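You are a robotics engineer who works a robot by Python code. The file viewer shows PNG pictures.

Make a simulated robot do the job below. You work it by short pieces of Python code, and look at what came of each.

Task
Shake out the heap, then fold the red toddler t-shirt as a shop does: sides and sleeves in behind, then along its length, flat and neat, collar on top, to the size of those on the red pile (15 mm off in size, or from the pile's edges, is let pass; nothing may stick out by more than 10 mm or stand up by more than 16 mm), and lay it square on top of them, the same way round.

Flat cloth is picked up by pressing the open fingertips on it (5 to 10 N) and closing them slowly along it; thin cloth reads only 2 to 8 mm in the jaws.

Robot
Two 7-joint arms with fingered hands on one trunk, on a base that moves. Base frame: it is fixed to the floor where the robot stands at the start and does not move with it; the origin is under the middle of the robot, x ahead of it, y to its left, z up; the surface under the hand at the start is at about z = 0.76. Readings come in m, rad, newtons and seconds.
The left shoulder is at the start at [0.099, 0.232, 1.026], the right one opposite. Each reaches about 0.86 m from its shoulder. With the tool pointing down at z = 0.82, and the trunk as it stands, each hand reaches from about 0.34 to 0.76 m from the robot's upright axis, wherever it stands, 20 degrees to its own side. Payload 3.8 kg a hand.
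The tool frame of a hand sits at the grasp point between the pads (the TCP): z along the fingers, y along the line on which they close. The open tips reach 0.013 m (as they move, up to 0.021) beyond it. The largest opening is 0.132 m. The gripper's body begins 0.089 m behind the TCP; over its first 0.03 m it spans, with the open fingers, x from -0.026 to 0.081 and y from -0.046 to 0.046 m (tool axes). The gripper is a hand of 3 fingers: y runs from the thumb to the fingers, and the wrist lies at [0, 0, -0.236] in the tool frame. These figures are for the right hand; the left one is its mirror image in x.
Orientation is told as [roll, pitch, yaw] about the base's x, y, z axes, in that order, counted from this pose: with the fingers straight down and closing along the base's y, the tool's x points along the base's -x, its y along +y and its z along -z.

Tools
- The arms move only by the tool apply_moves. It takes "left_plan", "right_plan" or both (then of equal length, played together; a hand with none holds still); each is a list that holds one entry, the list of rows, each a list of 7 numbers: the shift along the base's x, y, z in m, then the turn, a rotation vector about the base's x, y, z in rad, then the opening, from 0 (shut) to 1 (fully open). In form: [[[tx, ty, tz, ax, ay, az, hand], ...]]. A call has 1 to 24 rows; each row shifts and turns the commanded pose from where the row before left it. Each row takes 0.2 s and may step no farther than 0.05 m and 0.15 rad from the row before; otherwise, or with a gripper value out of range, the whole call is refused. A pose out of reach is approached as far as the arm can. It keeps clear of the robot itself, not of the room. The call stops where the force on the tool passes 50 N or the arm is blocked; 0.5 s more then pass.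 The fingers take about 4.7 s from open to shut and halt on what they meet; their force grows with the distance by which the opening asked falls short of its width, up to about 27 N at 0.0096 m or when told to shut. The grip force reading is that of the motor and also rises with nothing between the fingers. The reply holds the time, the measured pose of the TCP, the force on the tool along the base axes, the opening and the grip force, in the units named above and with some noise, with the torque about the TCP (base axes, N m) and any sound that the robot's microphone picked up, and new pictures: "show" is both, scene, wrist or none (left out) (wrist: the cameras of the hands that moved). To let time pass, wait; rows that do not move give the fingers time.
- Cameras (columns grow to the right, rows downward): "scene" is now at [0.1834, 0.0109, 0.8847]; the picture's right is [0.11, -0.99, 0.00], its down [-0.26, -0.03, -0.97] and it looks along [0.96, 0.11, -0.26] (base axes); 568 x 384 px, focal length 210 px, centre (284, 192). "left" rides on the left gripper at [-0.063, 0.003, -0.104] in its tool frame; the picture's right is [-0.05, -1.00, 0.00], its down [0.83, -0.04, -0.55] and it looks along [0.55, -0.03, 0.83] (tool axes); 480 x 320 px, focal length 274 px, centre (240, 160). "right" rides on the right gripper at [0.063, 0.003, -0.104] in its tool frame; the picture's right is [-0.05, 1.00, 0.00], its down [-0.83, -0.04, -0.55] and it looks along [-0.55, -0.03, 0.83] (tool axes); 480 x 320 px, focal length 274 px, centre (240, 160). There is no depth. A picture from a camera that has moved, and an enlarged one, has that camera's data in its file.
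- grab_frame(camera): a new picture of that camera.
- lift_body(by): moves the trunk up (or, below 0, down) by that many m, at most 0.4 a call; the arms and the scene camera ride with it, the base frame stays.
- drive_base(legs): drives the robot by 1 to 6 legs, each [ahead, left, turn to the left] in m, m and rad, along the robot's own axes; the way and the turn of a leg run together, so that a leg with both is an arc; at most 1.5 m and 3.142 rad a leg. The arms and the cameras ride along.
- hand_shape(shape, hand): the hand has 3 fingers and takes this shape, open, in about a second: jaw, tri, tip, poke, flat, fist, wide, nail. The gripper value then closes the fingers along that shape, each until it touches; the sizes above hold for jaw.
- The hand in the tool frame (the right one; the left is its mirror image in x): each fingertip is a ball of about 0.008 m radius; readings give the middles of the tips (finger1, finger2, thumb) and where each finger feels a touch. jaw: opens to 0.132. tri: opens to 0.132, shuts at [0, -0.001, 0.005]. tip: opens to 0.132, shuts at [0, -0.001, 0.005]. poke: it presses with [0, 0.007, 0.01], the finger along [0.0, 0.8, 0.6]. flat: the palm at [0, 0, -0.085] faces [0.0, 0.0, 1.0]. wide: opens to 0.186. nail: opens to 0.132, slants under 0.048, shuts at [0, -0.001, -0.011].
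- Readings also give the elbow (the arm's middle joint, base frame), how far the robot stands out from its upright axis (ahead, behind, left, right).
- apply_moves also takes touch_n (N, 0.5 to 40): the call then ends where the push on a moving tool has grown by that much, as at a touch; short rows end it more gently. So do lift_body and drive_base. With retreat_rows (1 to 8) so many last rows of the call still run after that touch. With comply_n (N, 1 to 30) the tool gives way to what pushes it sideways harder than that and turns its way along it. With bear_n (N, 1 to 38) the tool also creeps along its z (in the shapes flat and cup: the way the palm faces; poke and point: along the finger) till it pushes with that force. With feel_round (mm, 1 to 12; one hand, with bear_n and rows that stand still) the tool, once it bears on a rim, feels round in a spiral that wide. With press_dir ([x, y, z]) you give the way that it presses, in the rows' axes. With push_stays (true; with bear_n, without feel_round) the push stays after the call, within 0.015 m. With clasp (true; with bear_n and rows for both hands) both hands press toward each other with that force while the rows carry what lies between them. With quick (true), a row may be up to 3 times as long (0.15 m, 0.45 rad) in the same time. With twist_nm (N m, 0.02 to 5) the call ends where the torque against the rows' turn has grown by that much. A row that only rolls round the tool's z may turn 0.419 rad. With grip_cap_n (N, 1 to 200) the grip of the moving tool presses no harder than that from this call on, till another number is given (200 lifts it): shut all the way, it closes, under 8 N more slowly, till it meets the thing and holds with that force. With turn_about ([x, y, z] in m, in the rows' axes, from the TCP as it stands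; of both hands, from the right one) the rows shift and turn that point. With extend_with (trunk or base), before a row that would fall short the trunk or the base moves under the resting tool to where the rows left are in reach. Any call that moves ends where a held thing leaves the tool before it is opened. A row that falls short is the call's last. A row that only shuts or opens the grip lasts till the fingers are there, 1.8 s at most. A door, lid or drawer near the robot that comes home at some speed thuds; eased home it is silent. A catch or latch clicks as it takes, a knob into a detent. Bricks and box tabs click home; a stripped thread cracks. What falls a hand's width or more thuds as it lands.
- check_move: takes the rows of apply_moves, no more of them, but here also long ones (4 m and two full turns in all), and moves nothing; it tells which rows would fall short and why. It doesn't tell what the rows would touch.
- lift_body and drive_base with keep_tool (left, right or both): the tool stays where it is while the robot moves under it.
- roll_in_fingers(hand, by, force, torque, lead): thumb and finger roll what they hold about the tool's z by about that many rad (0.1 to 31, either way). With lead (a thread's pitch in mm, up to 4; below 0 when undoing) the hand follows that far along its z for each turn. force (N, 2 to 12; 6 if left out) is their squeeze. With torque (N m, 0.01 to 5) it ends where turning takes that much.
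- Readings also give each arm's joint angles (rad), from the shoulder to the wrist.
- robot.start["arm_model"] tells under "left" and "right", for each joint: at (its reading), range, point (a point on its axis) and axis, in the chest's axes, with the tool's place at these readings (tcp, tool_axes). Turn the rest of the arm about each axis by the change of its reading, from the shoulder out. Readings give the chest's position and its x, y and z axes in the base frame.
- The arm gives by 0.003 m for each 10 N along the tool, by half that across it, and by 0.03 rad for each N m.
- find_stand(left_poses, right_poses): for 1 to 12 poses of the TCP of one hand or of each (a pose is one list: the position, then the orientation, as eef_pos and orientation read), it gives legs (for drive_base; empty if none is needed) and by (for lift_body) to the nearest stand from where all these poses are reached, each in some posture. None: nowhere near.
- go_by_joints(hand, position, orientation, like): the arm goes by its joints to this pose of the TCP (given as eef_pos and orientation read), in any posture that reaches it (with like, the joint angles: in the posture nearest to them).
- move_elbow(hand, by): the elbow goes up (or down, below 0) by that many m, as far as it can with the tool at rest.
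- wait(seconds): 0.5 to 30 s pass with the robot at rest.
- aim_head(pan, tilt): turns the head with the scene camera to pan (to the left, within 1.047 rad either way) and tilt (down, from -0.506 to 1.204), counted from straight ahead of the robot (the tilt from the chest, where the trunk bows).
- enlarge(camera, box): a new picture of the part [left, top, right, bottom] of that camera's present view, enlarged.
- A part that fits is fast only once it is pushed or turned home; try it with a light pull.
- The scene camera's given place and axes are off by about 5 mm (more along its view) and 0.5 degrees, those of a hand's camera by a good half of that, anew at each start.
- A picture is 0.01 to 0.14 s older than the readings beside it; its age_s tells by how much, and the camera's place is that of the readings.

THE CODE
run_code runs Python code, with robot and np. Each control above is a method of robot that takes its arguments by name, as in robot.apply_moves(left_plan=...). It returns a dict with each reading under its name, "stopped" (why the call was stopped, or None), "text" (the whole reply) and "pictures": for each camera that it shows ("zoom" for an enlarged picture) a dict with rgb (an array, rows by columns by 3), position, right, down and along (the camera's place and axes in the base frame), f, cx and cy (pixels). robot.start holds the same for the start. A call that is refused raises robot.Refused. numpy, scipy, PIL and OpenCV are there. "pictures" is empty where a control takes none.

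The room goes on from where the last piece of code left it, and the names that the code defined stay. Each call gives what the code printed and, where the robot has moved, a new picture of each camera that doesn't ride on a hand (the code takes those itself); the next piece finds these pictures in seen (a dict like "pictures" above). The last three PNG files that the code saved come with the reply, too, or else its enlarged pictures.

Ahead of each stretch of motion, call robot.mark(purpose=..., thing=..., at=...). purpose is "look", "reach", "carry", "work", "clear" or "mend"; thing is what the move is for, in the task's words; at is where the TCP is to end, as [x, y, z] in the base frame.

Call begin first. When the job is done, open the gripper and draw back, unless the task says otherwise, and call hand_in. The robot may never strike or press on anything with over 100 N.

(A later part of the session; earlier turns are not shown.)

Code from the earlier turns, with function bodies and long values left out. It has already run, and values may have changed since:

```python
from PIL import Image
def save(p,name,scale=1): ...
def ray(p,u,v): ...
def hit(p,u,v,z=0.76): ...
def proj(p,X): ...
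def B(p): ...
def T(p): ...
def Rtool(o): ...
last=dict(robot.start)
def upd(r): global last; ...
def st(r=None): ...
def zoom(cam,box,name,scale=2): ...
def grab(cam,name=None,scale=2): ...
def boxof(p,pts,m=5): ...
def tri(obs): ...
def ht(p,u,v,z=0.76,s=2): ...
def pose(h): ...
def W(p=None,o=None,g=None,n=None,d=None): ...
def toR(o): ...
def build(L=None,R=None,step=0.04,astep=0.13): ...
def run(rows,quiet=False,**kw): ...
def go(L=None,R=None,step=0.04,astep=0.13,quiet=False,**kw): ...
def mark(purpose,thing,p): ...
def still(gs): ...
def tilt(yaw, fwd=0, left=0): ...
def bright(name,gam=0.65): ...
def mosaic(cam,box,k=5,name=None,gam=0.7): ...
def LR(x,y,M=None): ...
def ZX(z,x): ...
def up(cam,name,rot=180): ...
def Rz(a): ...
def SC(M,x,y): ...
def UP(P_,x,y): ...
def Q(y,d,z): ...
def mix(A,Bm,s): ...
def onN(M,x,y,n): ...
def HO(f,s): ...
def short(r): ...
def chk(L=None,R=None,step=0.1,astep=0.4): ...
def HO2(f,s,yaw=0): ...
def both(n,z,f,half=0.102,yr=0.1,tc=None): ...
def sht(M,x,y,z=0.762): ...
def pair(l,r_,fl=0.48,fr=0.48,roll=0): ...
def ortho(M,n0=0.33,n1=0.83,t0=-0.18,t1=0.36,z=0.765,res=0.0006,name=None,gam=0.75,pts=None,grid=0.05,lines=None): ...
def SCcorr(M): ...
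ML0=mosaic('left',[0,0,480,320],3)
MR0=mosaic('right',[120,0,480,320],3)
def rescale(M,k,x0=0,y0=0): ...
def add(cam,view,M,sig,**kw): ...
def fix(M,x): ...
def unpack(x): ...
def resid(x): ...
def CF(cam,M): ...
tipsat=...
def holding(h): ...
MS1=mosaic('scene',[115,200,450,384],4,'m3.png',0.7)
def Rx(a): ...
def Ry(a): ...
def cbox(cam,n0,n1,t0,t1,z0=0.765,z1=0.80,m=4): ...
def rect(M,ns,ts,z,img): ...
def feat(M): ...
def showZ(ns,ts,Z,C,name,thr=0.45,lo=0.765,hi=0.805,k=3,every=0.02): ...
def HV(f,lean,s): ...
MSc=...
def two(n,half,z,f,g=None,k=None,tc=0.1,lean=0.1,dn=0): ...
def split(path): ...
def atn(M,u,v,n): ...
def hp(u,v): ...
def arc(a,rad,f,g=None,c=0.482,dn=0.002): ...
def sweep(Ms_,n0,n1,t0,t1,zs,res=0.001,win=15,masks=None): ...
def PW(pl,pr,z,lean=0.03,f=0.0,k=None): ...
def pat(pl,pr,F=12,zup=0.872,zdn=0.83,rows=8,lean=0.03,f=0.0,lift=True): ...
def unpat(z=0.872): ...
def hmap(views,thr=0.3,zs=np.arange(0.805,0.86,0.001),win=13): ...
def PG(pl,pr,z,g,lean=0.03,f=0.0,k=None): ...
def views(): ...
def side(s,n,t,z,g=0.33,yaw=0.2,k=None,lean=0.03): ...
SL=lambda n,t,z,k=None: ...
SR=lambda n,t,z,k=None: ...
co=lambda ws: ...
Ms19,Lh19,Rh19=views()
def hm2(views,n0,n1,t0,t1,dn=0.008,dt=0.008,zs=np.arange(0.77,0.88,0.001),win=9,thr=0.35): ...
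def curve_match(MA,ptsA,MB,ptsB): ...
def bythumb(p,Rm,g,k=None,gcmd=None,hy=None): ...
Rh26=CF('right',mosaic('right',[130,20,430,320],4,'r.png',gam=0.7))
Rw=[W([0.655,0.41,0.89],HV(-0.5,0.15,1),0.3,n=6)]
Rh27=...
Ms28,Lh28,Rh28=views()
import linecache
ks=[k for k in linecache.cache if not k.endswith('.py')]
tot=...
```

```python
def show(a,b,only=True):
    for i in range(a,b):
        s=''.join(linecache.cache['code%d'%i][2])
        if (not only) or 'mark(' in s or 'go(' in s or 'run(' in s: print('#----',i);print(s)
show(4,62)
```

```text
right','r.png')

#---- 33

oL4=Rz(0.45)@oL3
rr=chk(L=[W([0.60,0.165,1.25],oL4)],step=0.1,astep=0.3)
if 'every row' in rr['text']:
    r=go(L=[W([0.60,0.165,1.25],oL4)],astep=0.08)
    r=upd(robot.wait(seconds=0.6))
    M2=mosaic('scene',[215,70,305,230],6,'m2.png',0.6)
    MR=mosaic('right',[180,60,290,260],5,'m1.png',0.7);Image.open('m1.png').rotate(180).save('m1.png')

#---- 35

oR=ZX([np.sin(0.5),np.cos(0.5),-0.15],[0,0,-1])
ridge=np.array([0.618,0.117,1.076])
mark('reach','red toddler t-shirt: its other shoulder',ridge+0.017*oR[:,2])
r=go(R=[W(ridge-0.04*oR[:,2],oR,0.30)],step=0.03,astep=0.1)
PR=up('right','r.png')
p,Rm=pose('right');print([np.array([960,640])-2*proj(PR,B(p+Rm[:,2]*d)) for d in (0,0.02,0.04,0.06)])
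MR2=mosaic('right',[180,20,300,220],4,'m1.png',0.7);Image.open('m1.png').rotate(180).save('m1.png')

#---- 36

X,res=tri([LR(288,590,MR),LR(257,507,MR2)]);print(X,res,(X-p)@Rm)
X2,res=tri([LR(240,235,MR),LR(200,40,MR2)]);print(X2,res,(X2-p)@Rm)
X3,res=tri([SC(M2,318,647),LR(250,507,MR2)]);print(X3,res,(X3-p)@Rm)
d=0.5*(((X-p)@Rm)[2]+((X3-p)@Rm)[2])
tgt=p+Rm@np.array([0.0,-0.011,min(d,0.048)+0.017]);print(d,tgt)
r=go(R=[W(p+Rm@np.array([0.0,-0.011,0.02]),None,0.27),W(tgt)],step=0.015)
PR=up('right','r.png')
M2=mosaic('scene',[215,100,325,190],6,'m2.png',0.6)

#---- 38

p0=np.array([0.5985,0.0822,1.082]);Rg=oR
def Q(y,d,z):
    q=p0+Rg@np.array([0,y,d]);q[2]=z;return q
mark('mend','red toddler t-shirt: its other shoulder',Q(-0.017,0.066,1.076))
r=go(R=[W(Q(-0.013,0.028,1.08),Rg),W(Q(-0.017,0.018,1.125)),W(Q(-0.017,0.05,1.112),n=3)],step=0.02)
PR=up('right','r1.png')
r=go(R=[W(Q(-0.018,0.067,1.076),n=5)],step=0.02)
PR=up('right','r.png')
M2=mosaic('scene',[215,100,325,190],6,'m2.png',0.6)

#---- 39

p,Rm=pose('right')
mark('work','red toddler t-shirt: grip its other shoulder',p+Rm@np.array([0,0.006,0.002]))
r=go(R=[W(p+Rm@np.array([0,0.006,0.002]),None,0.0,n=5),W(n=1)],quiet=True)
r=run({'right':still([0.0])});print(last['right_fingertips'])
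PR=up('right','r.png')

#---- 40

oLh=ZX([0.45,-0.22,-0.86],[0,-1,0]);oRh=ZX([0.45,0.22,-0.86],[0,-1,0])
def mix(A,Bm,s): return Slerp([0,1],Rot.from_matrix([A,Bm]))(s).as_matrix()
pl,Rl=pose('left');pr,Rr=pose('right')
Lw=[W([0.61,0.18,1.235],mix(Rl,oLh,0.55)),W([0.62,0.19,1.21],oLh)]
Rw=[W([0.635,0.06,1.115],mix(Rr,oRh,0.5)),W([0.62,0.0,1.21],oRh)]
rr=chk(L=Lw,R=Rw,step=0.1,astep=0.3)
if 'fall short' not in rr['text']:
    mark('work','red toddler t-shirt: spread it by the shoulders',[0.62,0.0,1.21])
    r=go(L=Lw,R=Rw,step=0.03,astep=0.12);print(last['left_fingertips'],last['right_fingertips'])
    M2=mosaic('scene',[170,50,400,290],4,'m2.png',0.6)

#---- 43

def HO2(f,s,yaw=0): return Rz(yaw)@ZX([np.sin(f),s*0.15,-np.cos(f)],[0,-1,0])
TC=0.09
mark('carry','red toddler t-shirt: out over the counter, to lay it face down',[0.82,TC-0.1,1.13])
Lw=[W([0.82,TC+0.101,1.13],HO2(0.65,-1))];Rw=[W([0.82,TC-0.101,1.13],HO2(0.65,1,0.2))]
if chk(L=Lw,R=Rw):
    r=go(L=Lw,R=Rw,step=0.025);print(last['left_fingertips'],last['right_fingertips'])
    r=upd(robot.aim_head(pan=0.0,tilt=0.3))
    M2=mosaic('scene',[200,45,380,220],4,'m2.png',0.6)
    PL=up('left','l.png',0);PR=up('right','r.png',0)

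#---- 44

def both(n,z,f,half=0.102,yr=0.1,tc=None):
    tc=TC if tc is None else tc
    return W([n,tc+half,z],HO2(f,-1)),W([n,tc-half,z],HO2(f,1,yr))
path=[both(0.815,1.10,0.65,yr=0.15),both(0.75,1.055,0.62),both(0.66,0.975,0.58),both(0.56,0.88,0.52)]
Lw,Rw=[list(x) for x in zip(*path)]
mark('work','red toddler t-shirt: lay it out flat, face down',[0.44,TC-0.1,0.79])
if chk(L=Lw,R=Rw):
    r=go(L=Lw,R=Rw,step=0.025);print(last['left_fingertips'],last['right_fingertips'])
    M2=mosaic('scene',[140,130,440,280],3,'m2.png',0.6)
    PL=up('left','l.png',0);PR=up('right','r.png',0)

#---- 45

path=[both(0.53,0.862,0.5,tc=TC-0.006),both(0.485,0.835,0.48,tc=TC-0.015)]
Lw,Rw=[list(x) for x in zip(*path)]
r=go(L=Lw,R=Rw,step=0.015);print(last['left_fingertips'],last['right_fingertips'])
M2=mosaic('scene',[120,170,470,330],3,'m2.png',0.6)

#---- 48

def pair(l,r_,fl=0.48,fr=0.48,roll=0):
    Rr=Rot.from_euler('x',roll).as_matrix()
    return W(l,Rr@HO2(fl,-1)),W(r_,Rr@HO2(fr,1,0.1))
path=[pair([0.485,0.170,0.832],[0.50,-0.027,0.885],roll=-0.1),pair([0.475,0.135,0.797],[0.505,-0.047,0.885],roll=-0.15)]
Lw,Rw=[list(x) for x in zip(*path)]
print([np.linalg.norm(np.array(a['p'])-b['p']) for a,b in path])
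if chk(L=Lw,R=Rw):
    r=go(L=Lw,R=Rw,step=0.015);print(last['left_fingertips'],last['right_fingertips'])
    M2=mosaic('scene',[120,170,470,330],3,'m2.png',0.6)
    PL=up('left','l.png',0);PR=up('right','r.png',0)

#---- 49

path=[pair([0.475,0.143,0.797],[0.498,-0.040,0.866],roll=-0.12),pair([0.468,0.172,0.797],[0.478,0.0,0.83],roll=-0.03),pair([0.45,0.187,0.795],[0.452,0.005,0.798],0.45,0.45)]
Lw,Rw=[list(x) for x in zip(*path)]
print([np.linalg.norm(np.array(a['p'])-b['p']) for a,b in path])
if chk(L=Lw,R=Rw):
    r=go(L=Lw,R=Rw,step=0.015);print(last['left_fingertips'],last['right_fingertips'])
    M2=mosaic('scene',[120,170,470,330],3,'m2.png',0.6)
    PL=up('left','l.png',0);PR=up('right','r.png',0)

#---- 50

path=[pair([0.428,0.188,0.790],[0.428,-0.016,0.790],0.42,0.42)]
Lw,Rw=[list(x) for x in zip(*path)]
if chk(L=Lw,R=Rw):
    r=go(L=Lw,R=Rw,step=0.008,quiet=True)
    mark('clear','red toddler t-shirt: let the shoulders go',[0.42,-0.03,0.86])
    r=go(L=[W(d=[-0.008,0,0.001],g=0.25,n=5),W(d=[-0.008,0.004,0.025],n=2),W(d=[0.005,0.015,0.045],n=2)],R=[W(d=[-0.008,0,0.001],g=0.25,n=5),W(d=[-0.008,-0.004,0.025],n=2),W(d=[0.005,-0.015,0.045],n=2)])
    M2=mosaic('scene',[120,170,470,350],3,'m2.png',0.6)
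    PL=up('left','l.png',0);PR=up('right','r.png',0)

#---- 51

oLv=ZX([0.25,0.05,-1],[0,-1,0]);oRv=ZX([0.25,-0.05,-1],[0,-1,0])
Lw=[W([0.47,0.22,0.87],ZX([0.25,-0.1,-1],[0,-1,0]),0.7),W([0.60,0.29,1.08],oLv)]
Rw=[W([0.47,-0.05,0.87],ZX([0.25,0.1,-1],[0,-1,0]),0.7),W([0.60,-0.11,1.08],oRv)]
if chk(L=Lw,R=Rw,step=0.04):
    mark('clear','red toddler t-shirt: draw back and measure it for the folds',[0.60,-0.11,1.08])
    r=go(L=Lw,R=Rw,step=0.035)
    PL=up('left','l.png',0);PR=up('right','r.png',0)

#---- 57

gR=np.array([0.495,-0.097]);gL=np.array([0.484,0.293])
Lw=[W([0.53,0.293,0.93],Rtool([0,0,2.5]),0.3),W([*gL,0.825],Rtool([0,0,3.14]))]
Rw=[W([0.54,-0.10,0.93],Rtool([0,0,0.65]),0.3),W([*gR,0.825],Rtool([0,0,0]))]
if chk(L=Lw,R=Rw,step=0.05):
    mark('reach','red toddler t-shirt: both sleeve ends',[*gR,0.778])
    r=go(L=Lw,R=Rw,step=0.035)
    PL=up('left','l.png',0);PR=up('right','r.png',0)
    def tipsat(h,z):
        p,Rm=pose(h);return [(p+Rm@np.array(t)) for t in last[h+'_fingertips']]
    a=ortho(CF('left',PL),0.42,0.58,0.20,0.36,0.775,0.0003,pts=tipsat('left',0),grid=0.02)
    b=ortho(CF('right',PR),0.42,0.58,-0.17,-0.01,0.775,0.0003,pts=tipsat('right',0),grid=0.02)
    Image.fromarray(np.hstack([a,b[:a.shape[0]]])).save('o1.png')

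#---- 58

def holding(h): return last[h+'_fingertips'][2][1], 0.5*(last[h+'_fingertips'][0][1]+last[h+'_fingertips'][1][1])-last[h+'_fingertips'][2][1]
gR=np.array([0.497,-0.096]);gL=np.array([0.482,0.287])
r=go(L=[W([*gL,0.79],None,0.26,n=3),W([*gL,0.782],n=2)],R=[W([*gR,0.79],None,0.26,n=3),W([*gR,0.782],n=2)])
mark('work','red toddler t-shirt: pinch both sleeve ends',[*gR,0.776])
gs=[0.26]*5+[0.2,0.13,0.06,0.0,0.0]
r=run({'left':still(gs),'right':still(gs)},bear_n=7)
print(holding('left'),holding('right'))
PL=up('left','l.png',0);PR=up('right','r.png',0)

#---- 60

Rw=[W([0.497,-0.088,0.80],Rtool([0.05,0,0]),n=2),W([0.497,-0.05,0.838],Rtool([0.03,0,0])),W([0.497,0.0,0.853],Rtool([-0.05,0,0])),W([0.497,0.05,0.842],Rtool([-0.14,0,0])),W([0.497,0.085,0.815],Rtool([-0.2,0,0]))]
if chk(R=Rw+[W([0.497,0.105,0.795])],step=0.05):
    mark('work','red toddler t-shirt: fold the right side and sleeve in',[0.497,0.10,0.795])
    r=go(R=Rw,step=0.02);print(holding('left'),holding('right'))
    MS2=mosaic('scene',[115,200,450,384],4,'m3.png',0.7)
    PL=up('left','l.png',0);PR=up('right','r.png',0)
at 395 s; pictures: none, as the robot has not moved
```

```python
ortho(CF('scene',MS1),z=0.772,name='o1.png')
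Image.fromarray(np.hstack([Lh19['rgb'][:,:1100],Rh19['rgb'][:,220:]])).resize((1650,630)).save('o2.png')
a=ortho(CF('left',ML0),0.35,0.80,0.08,0.36,z=0.772,grid=0.02);b=ortho(CF('right',MR0),0.35,0.80,-0.18,0.10,z=0.772,grid=0.02)
Image.fromarray(np.hstack([a,b])).save('o3.png')
print(last['text'])
```

```text
t: 0.0
left_eef_pos: [0.4982, 0.2251, 0.9838]
left_orientation: [-0.004, -0.007, -0.005]
left_contact_force: [0.0, 0.0, 0.0]
left_wrist_torque: [0.0, 0.0, 0.0]
left_gripper_width: 0.1319
left_gripper_force: 0.1
left_shape: jaw
left_fingertips: [[-0.0124, 0.0742, 0.0048], [0.0124, 0.0748, 0.0052], [-0.0005, -0.0749, 0.0036]]
left_joint angles: [2.595, 1.372, -1.614, 1.754, -1.101, 1.693, -0.654]
left_elbow: [0.2982, 0.4438, 1.1681]
right_eef_pos: [0.4737, -0.1427, 1.0584]
right_orientation: [0.007, -0.009, -0.002]
right_contact_force: [0.0, 0.0, 0.0]
right_wrist_torque: [0.0, 0.0, 0.0]
right_gripper_width: 0.1319
right_gripper_force: 0.0
right_shape: jaw
right_fingertips: [[0.0123, 0.0743, 0.0043], [-0.0127, 0.0744, 0.0055], [-0.0002, -0.0749, 0.0045]]
right_joint angles: [2.735, 1.168, -1.552, 1.634, 2.173, -1.792, -0.487]
right_elbow: [0.317, -0.385, 1.21]
trunk travel left (down, up): [-0.311, 0.171]
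robot x, y, heading: [-0.0003, -0.0013, -0.001]
stands out: [0.58, 0.29, 0.52, 0.46]
chest position: [0.0533, -0.0, 1.012]
chest axes: [[0.8495, 0.0, -0.5276], [0.0, 1.0, 0.0], [0.5276, 0.0, 0.8495]]
head pan, tilt: [0.112, 0.264]
at 395 s; pictures: o1.png, o2.png, o3.png
```

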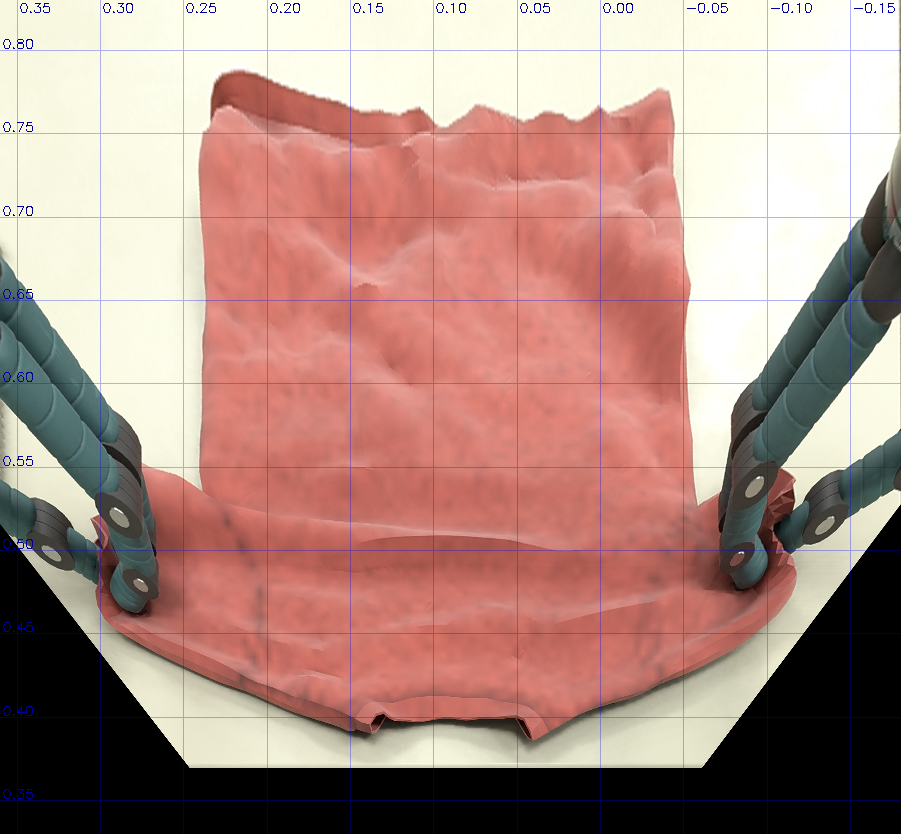

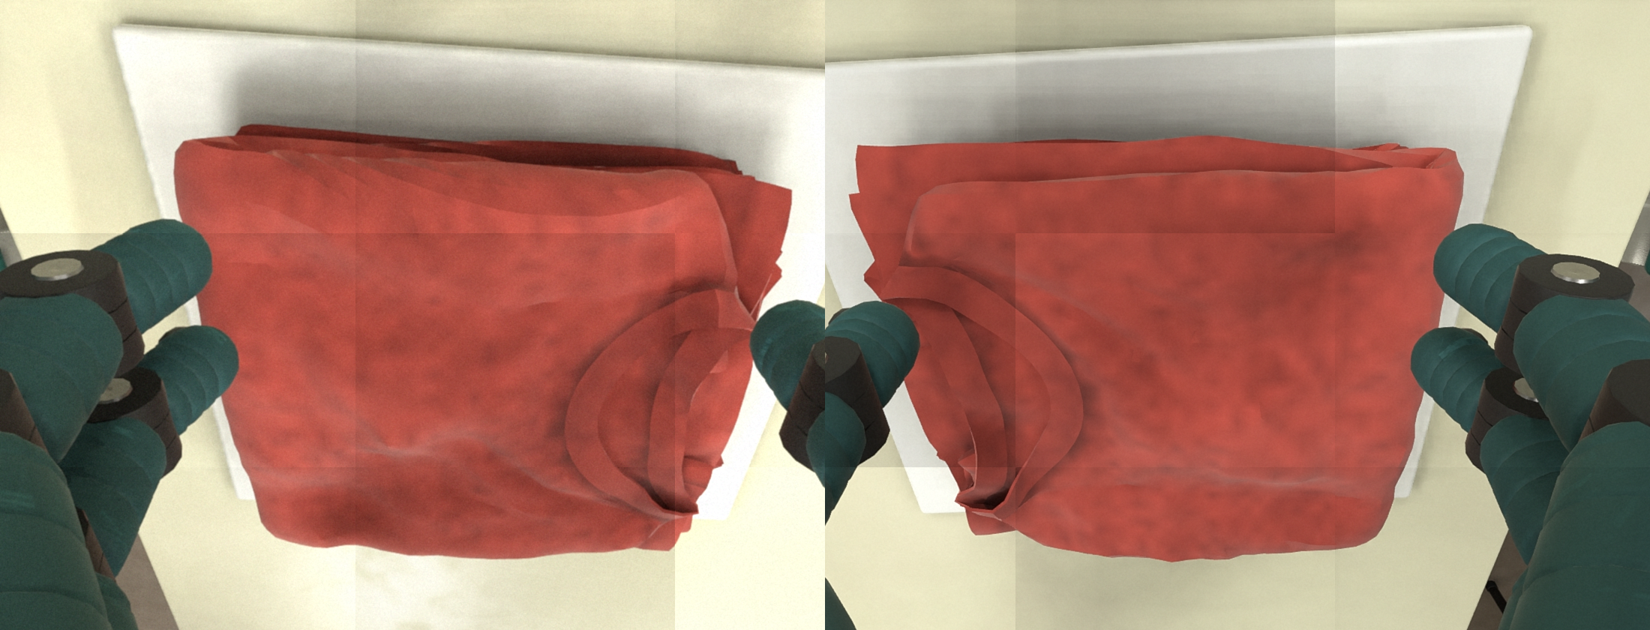

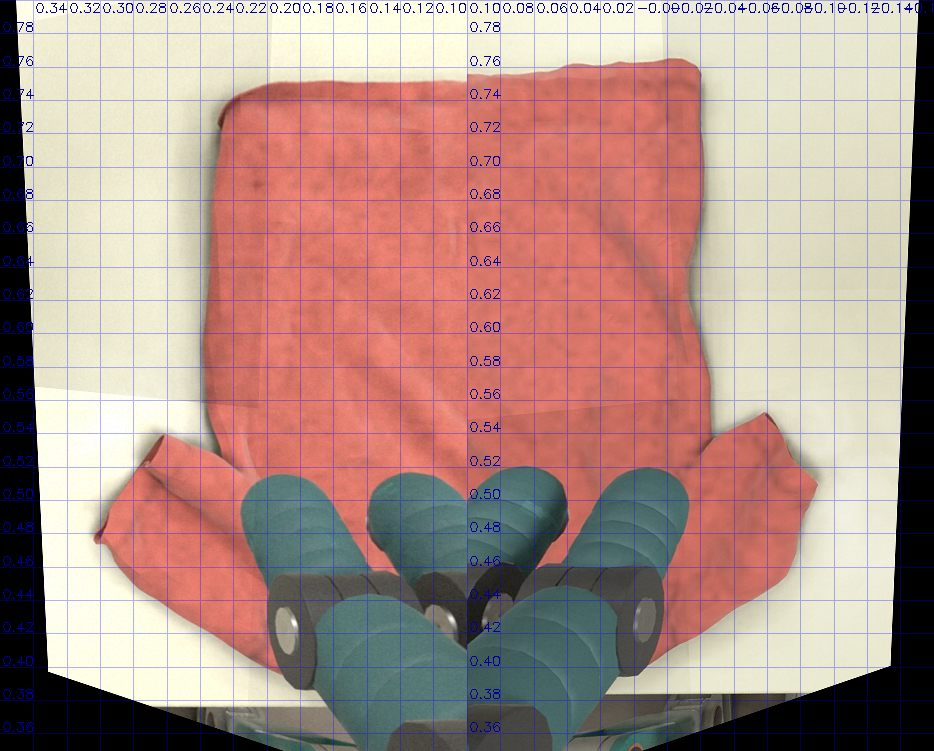

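```python
print(T(MS1['position']).round(3),T(Ms28['position']).round(3),T(MSc['position']).round(3))
RR=HV(-0.55,0.15,1)
Lw=[W([0.582,0.540,0.948],HV(-0.42,0.1,-1),0,n=6)]
Rw=[bythumb([0.674,0.428,0.846],RR,0.3,6)]
if chk(co(Lw),co(Rw)):
    mark('mend','red toddler t-shirt: its right shoulder',Rw[0]['p'])
    go(Lw,Rw)
    print(holding('left'),[q.round(4) for q in tipsat('right',0)])
    Rh29=CF('right',mosaic('right',[100,0,430,280],4,'r.png',gam=0.7))
    Lh29=CF('left',mosaic('left',[120,60,420,320],4,'l.png',gam=0.7))
    Ms29=CF('scene',mosaic('scene',[200,140,400,340],5,'s.png',gam=0.75))
```

```text
[0.236 0.088 0.99 ] [0.309 0.465 1.   ] [0.318 0.095 0.99 ]
['every row is in reach']
  >> left joints allow a turn about the tool's z of: [4.014, -2.618] | right joints allow a turn about the tool's z of: [5.585, -0.524]
left T [0.5828 0.5402 0.9489] rpyT [0.421 0.087 1.614] F [-0.3  0.   0.1] w 0.0 gf 27.2 q [ 2.28  0.81 -1.91  1.39 -0.68  1.45  0.82]
right T [0.6518 0.4275 0.8642] rpyT [ 0.558 -0.131  1.49 ] F [ 0.2  0.4 -0.2] w 0.0403 gf 0.1 q [ 1.86  0.38 -1.35  0.55  2.01 -1.84 -2.5 ]
stopped None t 396.4
(-0.0044, 0.0092) [array([0.6262, 0.4149, 0.8732]), array([0.6263, 0.4406, 0.8762]), array([0.6745, 0.4278, 0.8461])]
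at 397 s; pictures: scene, r.png, l.png, s.png
```

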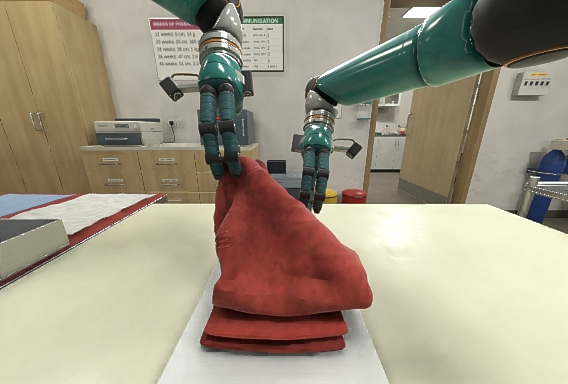

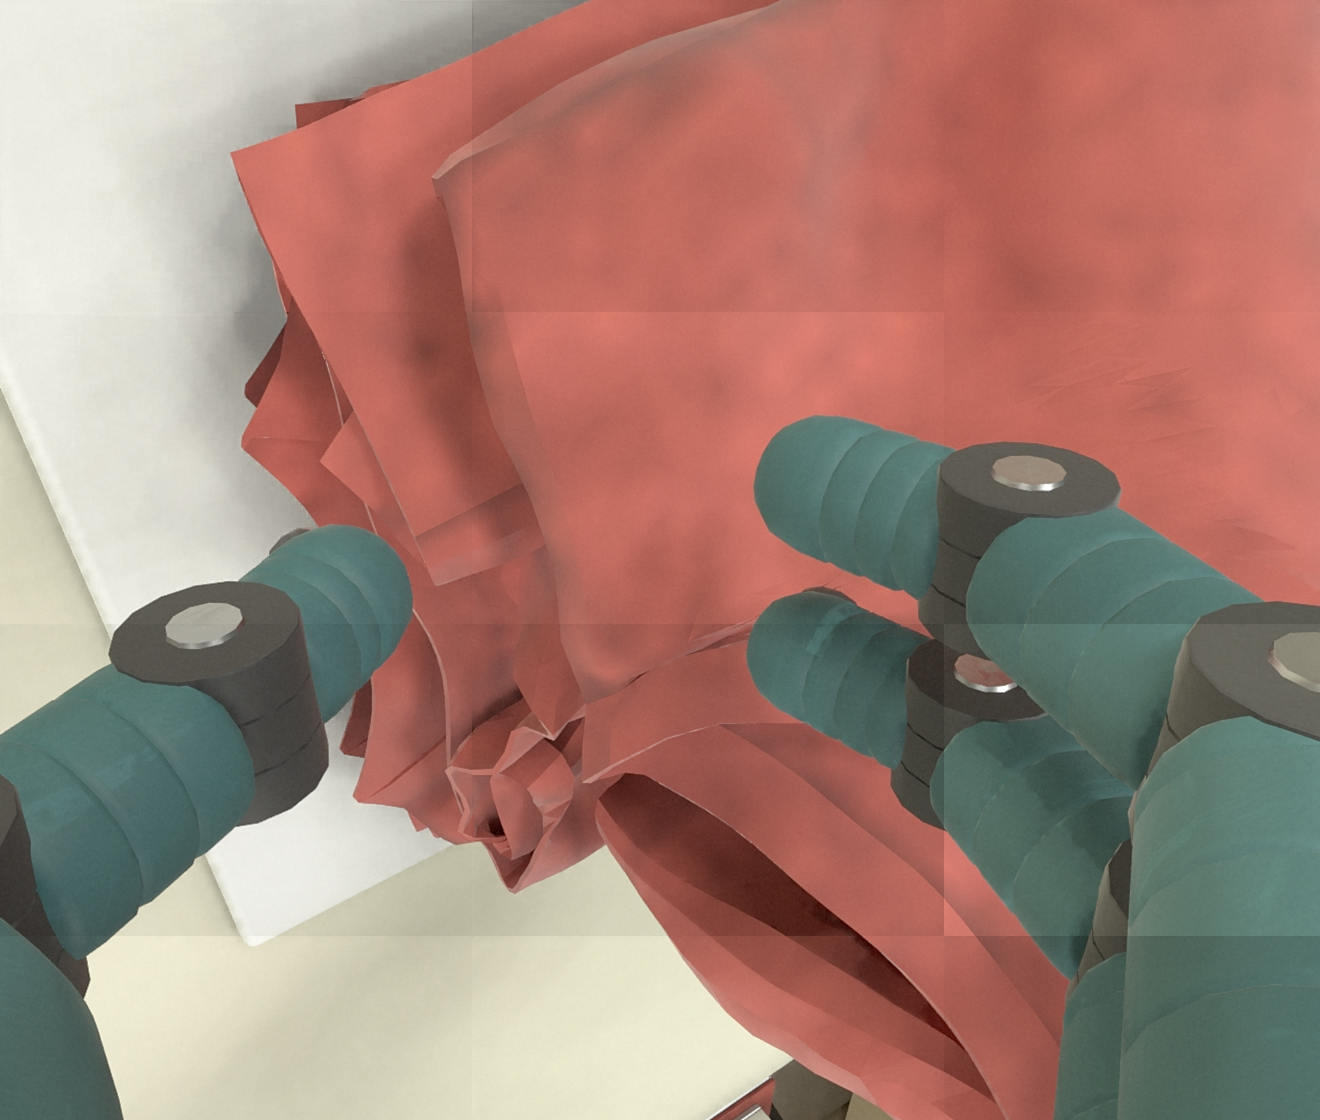

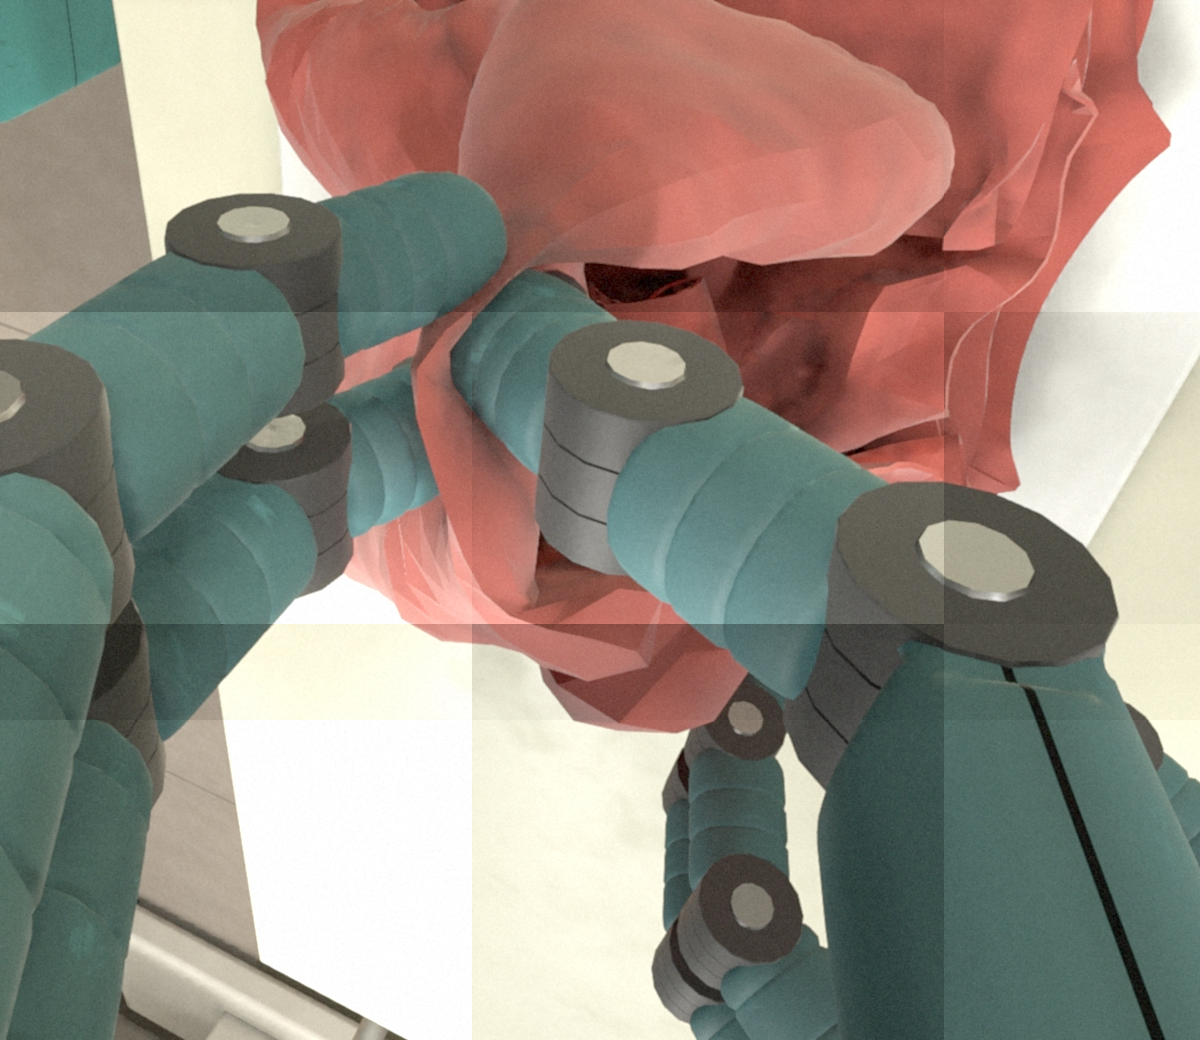

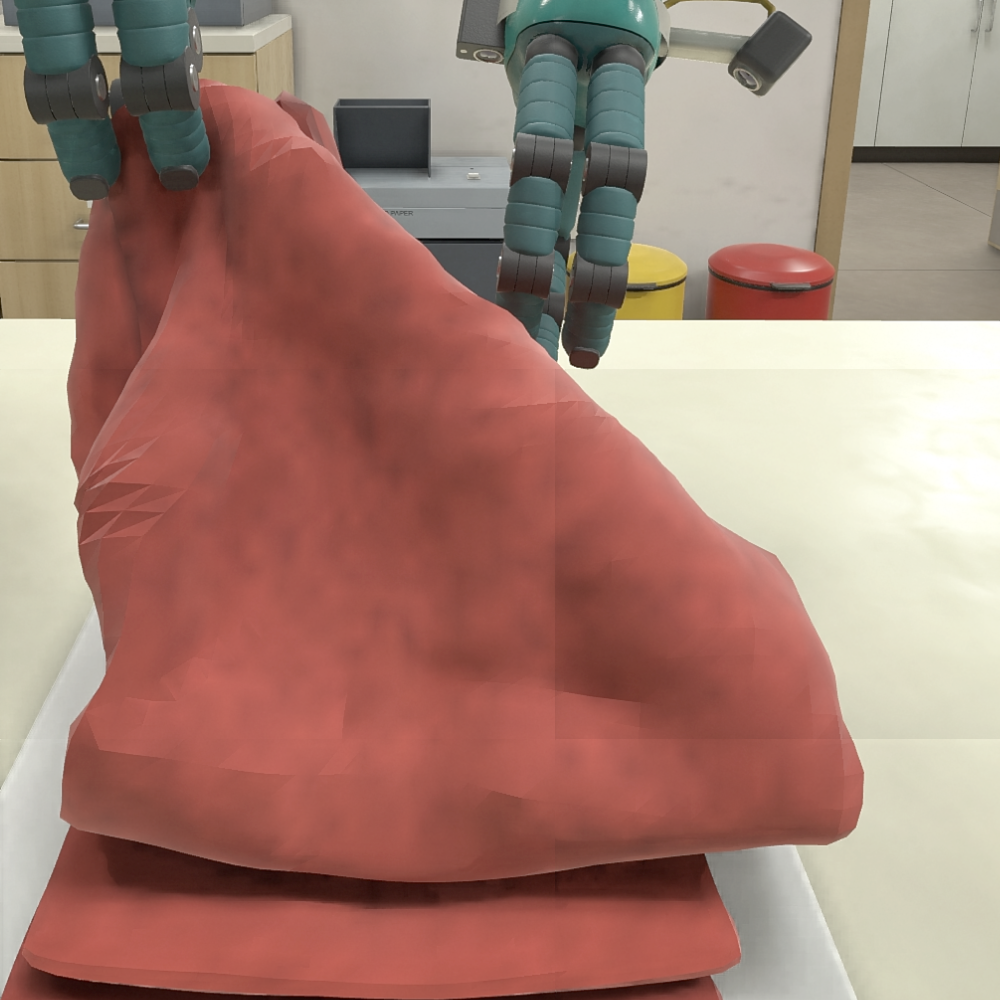

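```python
def raypts(M,u,v,zs):
    d=T(ray(M,u,v));o=T(M['position']);return [o+d*(z-o[2])/d[2] for z in zs]
gl0=np.array([0.5844,0.5443,0.9192]);gl=pose('left')[0]
print('dist before',np.linalg.norm(np.array([0.6444,0.4501,0.8283])-gl0),np.linalg.norm(np.array([0.6481,0.4618,0.831])-gl0))
for z in (0.83,0.835,0.84,0.845,0.85,0.855,0.86):
    a=raypts(Rh29,585,705,[z])[0];print(z,a.round(4),round(np.linalg.norm(a-gl),4),proj(Lh29,B(a)).round(),proj(Ms29,B(a)).round())
print('corner')
for z in (0.805,0.81,0.815,0.82,0.825,0.83):
    a=raypts(Rh29,433,180,[z])[0];print(z,a.round(4),proj(Lh29,B(a)).round(),proj(Ms29,B(a)).round())
print('hem flap corner',tri([(Rh28,556,432),(Rh29,436,584)]),'hem corner',tri([(Rh28,428,158),(Rh29,231,153)]),tri([(Rh28,484,352),(Rh29,321,461)]))
```

```text
dist before 0.14400156249152296 0.13654003076021334
0.83 [0.6311 0.4839 0.83  ] 0.1401 [924. 343.] [377. 463.]
0.835 [0.6341 0.4779 0.835 ] 0.1396 [927. 383.] [394. 445.]
0.84 [0.6371 0.4718 0.84  ] 0.1396 [930. 424.] [412. 428.]
0.845 [0.6401 0.4658 0.845 ] 0.14 [933. 464.] [429. 411.]
0.85 [0.6431 0.4598 0.85  ] 0.141 [936. 505.] [447. 394.]
0.855 [0.6461 0.4538 0.855 ] 0.1424 [939. 547.] [464. 377.]
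0.86 [0.6491 0.4478 0.86  ] 0.1444 [943. 588.] [481. 361.]
corner
0.805 [0.636  0.4011 0.805 ] [860. 547.] [614. 520.]
0.81 [0.6383 0.3992 0.81  ] [863. 567.] [619. 504.]
0.815 [0.6406 0.3973 0.815 ] [867. 588.] [624. 489.]
0.82 [0.6429 0.3954 0.82  ] [871. 609.] [629. 473.]
0.825 [0.6452 0.3934 0.825 ] [875. 630.] [634. 457.]
0.83 [0.6474 0.3915 0.83  ] [878. 652.] [639. 441.]
hem flap corner (array([0.6472, 0.4627, 0.8109]), array([0.0005, 0.0005])) hem corner (array([0.6586, 0.396 , 0.792 ]), array([0.0001, 0.0001])) (array([0.659 , 0.4383, 0.803 ]), array([0.0005, 0.0005]))
at 397 s; pictures: none, as the robot has not moved
```

```python
for z in (0.84,0.845,0.85,0.855,0.86):
    a=raypts(Rh29,583,780,[z])[0];print(z,a.round(4),proj(Lh29,B(a)).round())
RR=HV(-0.6,0.42,1)
Rw=[bythumb([0.660,0.437,0.828],RR,0.3,5)]
Rc=Rw+[bythumb([0.62,0.437,0.822],RR,0.0,5)]
if chk(None,co(Rc)):
    go(None,Rw)
    print([q.round(4) for q in tipsat('right',0)])
    Rh30=CF('right',mosaic('right',[100,0,430,280],4,'r.png',gam=0.7))
```

```text
0.84 [0.6381 0.4892 0.84  ] [963. 358.]
0.845 [0.6411 0.4823 0.845 ] [965. 404.]
0.85 [0.6441 0.4755 0.85  ] [967. 450.]
0.855 [0.647  0.4686 0.855 ] [968. 496.]
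0.86 [0.65   0.4618 0.86  ] [970. 542.]
['every row is in reach']
  >> right joints allow a turn about the tool's z of: [5.585, -0.524]
left T [0.5828 0.5403 0.9487] rpyT [0.421 0.087 1.614] F [-0.3  0.1  0.2] w 0.0 gf 27.0 q [ 2.28  0.8  -1.92  1.39 -0.68  1.45  0.82]
right T [0.6393 0.4355 0.8468] rpyT [ 0.639 -0.319  1.34 ] F [ 0.6  0.2 -0.3] w 0.0403 gf 0.0 q [ 1.73  0.53 -1.28  0.78  2.15 -1.67 -2.42]
stopped None t 398.1
[array([0.6125, 0.4247, 0.8547]), array([0.6162, 0.449 , 0.8626]), array([0.6611, 0.4366, 0.8278])]
at 398 s; pictures: scene, r.png
```

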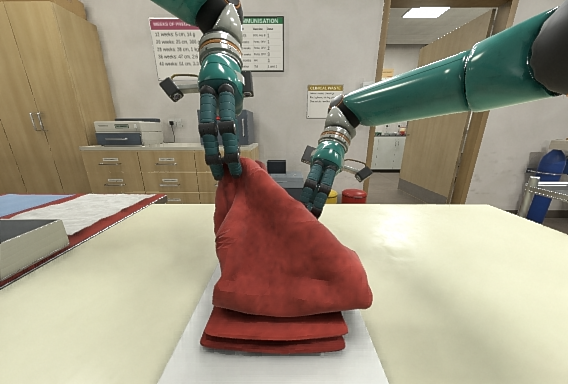

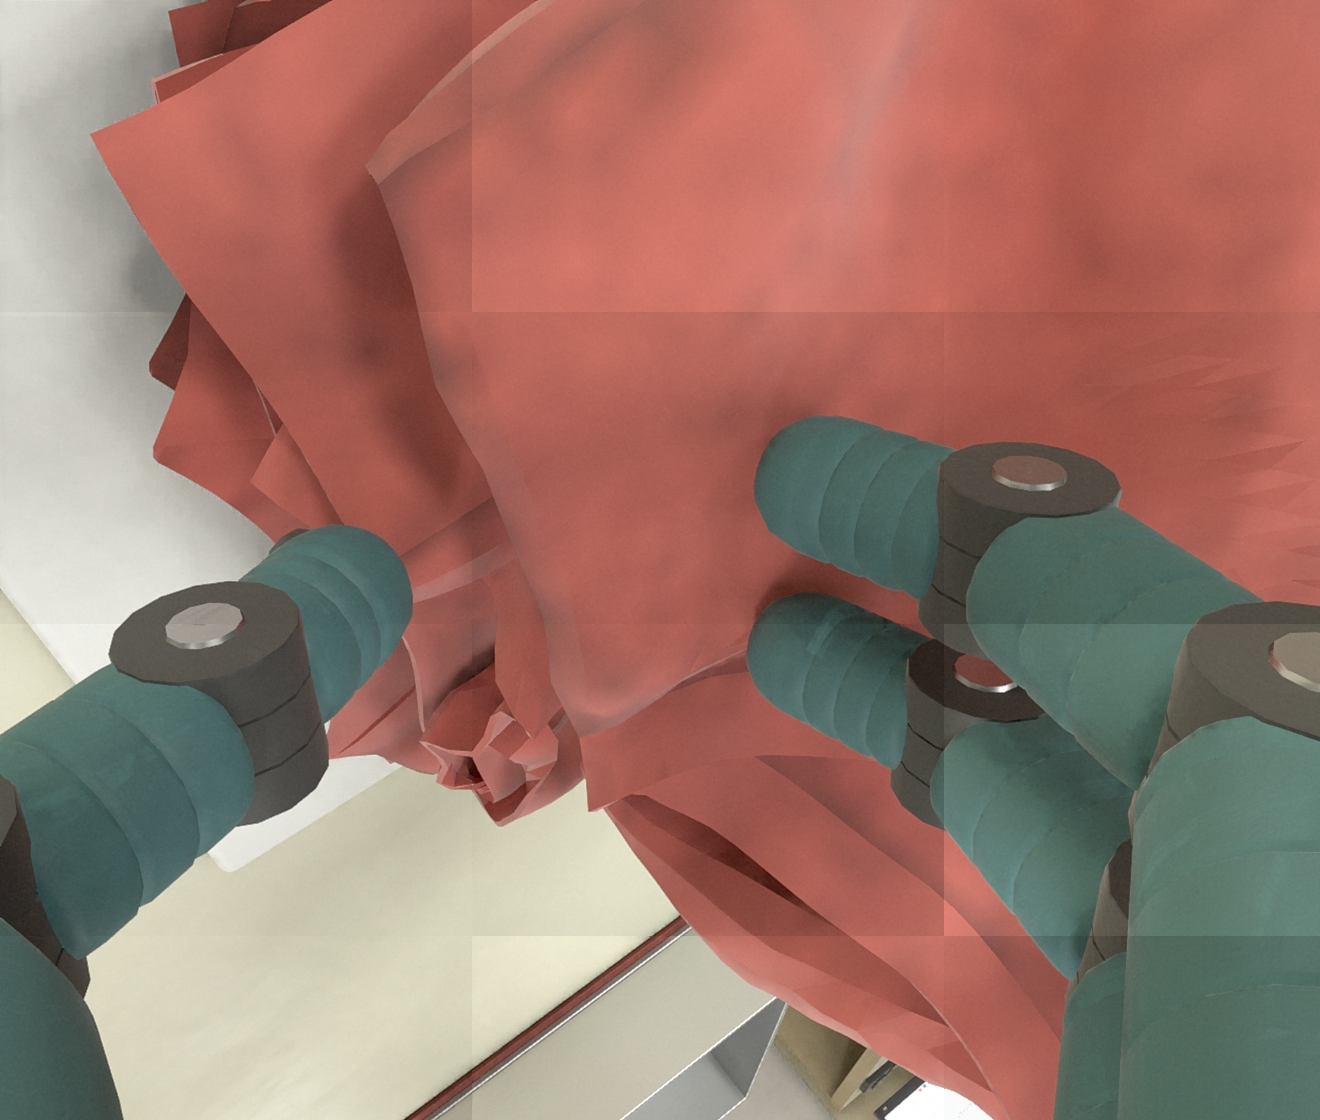

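```python
for nm,a,b in [('corner',(433,178),(367,168)),('rib base',(585,705),(582,737)),('neck',(583,781),(590,811)),('edge1',(503,440),(440,388)),('edge2',(548,545),(518,555)),('point below',(556,738),(535,737)),('hem flap',(421,532),(400,555)),('bunch',(514,892),(500,826)),('bunch2',(447,770),(422,743)),('hemcorner',(231,153),(91,134))]:
    print(nm,tri([(Rh29,*a),(Rh30,*b)]))
e29=[(440,200),(462,270),(478,360),(503,440),(527,490),(548,545),(560,620),(580,695)]
e30=[(378,180),(412,280),(436,380),(485,470),(518,555),(542,610),(558,695),(580,735)]
curve_match(Rh29,e29,Rh30,e30)
```

```text
corner (array([0.6408, 0.3967, 0.8162]), array([0.0003, 0.0003]))
rib base (array([0.6404, 0.4645, 0.8463]), array([0.0004, 0.0004]))
neck (array([0.6439, 0.4741, 0.8516]), array([0.001, 0.001]))
edge1 (array([0.6234, 0.454 , 0.7899]), array([0.0016, 0.0016]))
edge2 (array([0.6346, 0.45  , 0.8263]), array([0.0004, 0.0004]))
point below (array([0.6395, 0.484 , 0.8334]), array([0.0004, 0.0004]))
hem flap (array([0.6503, 0.4441, 0.8204]), array([0.0014, 0.0014]))
bunch (array([0.6407, 0.5523, 0.8126]), array([0.0003, 0.0003]))
bunch2 (array([0.651 , 0.5057, 0.8114]), array([0.0001, 0.0001]))
hemcorner (array([0.66  , 0.3943, 0.7979]), array([0.0001, 0.0001]))
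(440, 200) [378. 180.] [0.6381 0.4013 0.8118] [0.0004 0.0004]
(462, 270) [404. 257.] [0.6366 0.411  0.812 ] [0. 0.]
(478, 360) [430. 356.] [0.6364 0.4239 0.8135] [0. 0.]
(503, 440) [466. 434.] [0.634  0.4378 0.8143] [0. 0.]
(527, 490) [497. 502.] [0.6358 0.4406 0.8241] [0. 0.]
(548, 545) [527. 575.] [0.6383 0.4437 0.8338] [0. 0.]
(560, 620) [538. 600.] [0.6283 0.4742 0.8183] [0. 0.]
(580, 695) [567. 711.] [0.6376 0.4697 0.8395] [0. 0.]
at 398 s; pictures: none, as the robot has not moved
```

```python
Rw=[bythumb([0.650,0.443,0.8225],RR,0.29,2),bythumb([0.640,0.444,0.8225],RR,0.27,2),bythumb([0.629,0.444,0.824],RR,0.23,2)]
go(None,Rw)
print([q.round(4) for q in tipsat('right',0)])
Rh31=CF('right',mosaic('right',[130,40,390,260],5,'r.png',gam=0.7))
```

```text
>> right joints allow a turn about the tool's z of: [5.585, -0.698]
left T [0.5828 0.5403 0.9487] rpyT [0.421 0.087 1.614] F [-0.   0.1  0. ] w 0.0 gf 26.7 q [ 2.28  0.8  -1.92  1.39 -0.68  1.45  0.82]
right T [0.6123 0.4416 0.8404] rpyT [ 0.639 -0.328  1.338] F [ 0.7  0.1 -0.2] w 0.0252 gf 1.6 q [ 1.68  0.61 -1.25  1.    2.14 -1.59 -2.31]
stopped None t 399.8
[array([0.5918, 0.4315, 0.8437]), array([0.5984, 0.4534, 0.8507]), array([0.627 , 0.4429, 0.8276])]
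at 400 s; pictures: scene, r.png
```

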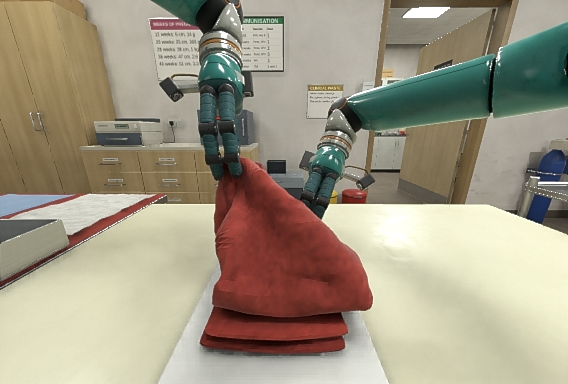

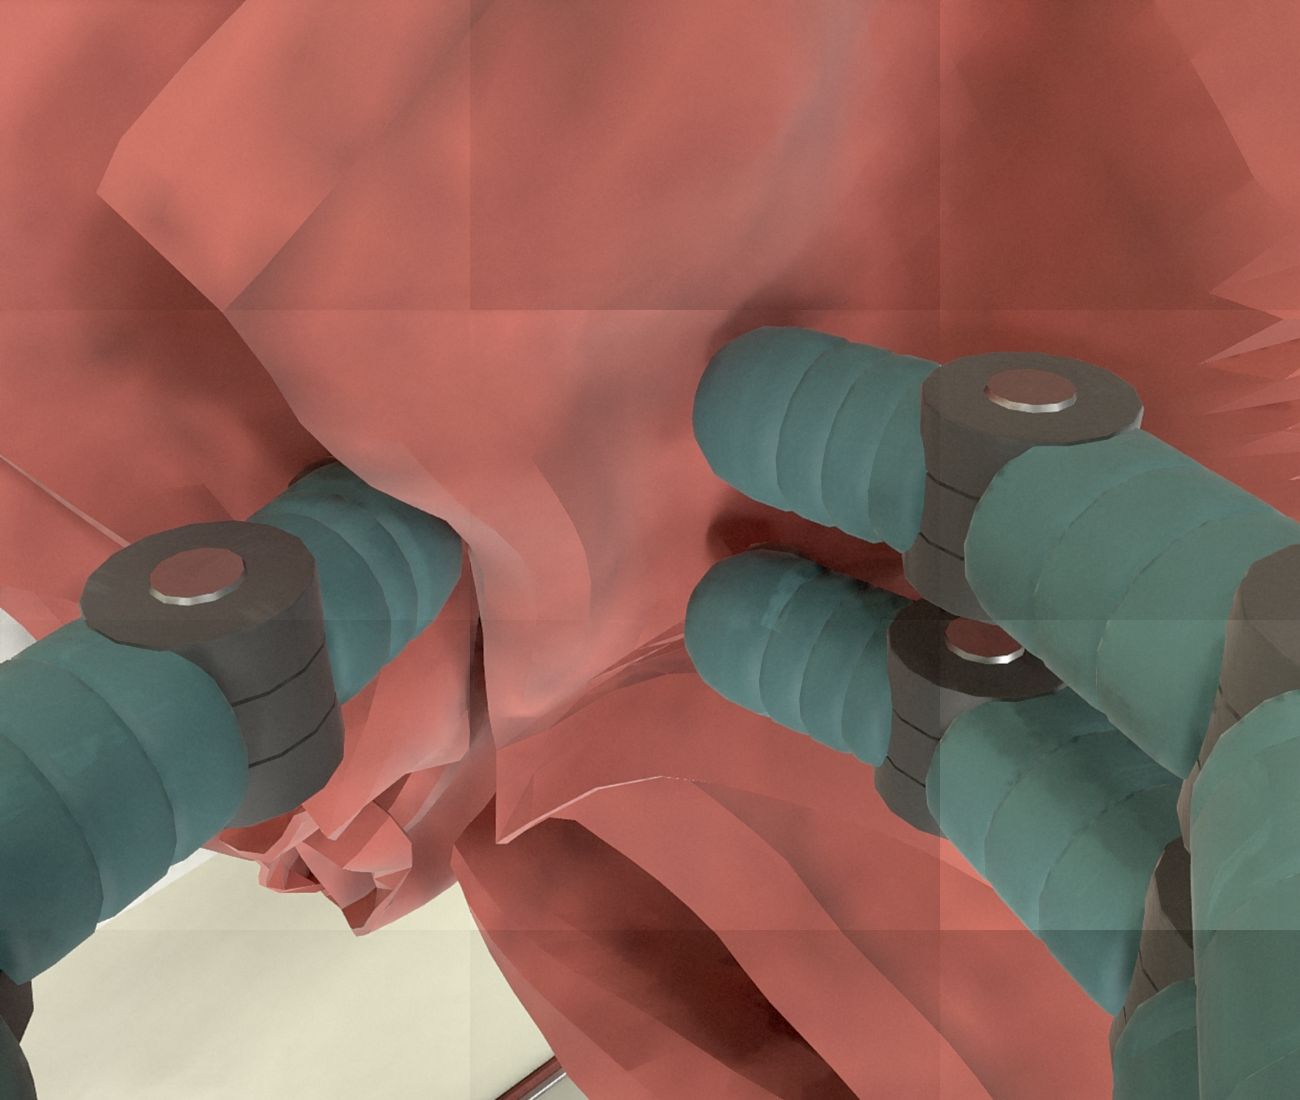

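```python
Rw=[bythumb([0.624,0.443,0.8215],RR,0.19,2,gcmd=0.23),bythumb([0.617,0.443,0.8225],RR,0.15,2),bythumb([0.612,0.443,0.827],RR,0.07,2),bythumb([0.610,0.443,0.833],RR,0.0,2,hy=0.006),W(None,None,0,n=4)]
go(None,Rw)
print(holding('right'),[q.round(4) for q in tipsat('right',0)])
Rh32=CF('right',mosaic('right',[130,40,390,260],5,'r.png',gam=0.7))
```

```text
>> right joints allow a turn about the tool's z of: [5.585, -0.698]
left T [0.5828 0.5403 0.9487] rpyT [0.421 0.087 1.614] F [-0.1  0.3  0.1] w 0.0 gf 27.1 q [ 2.28  0.8  -1.92  1.39 -0.68  1.45  0.82]
right T [0.6067 0.4418 0.8394] rpyT [ 0.641 -0.328  1.34 ] F [ 0.3  0.4 -0.2] w 0.0076 gf 27.4 q [ 1.67  0.63 -1.25  1.04  2.13 -1.58 -2.29]
stopped None t 402.8
(-0.0063, 0.0128) [array([0.5965, 0.4314, 0.8371]), array([0.6033, 0.4538, 0.845 ]), array([0.6119, 0.4421, 0.8358])]
at 403 s; pictures: scene, r.png
```

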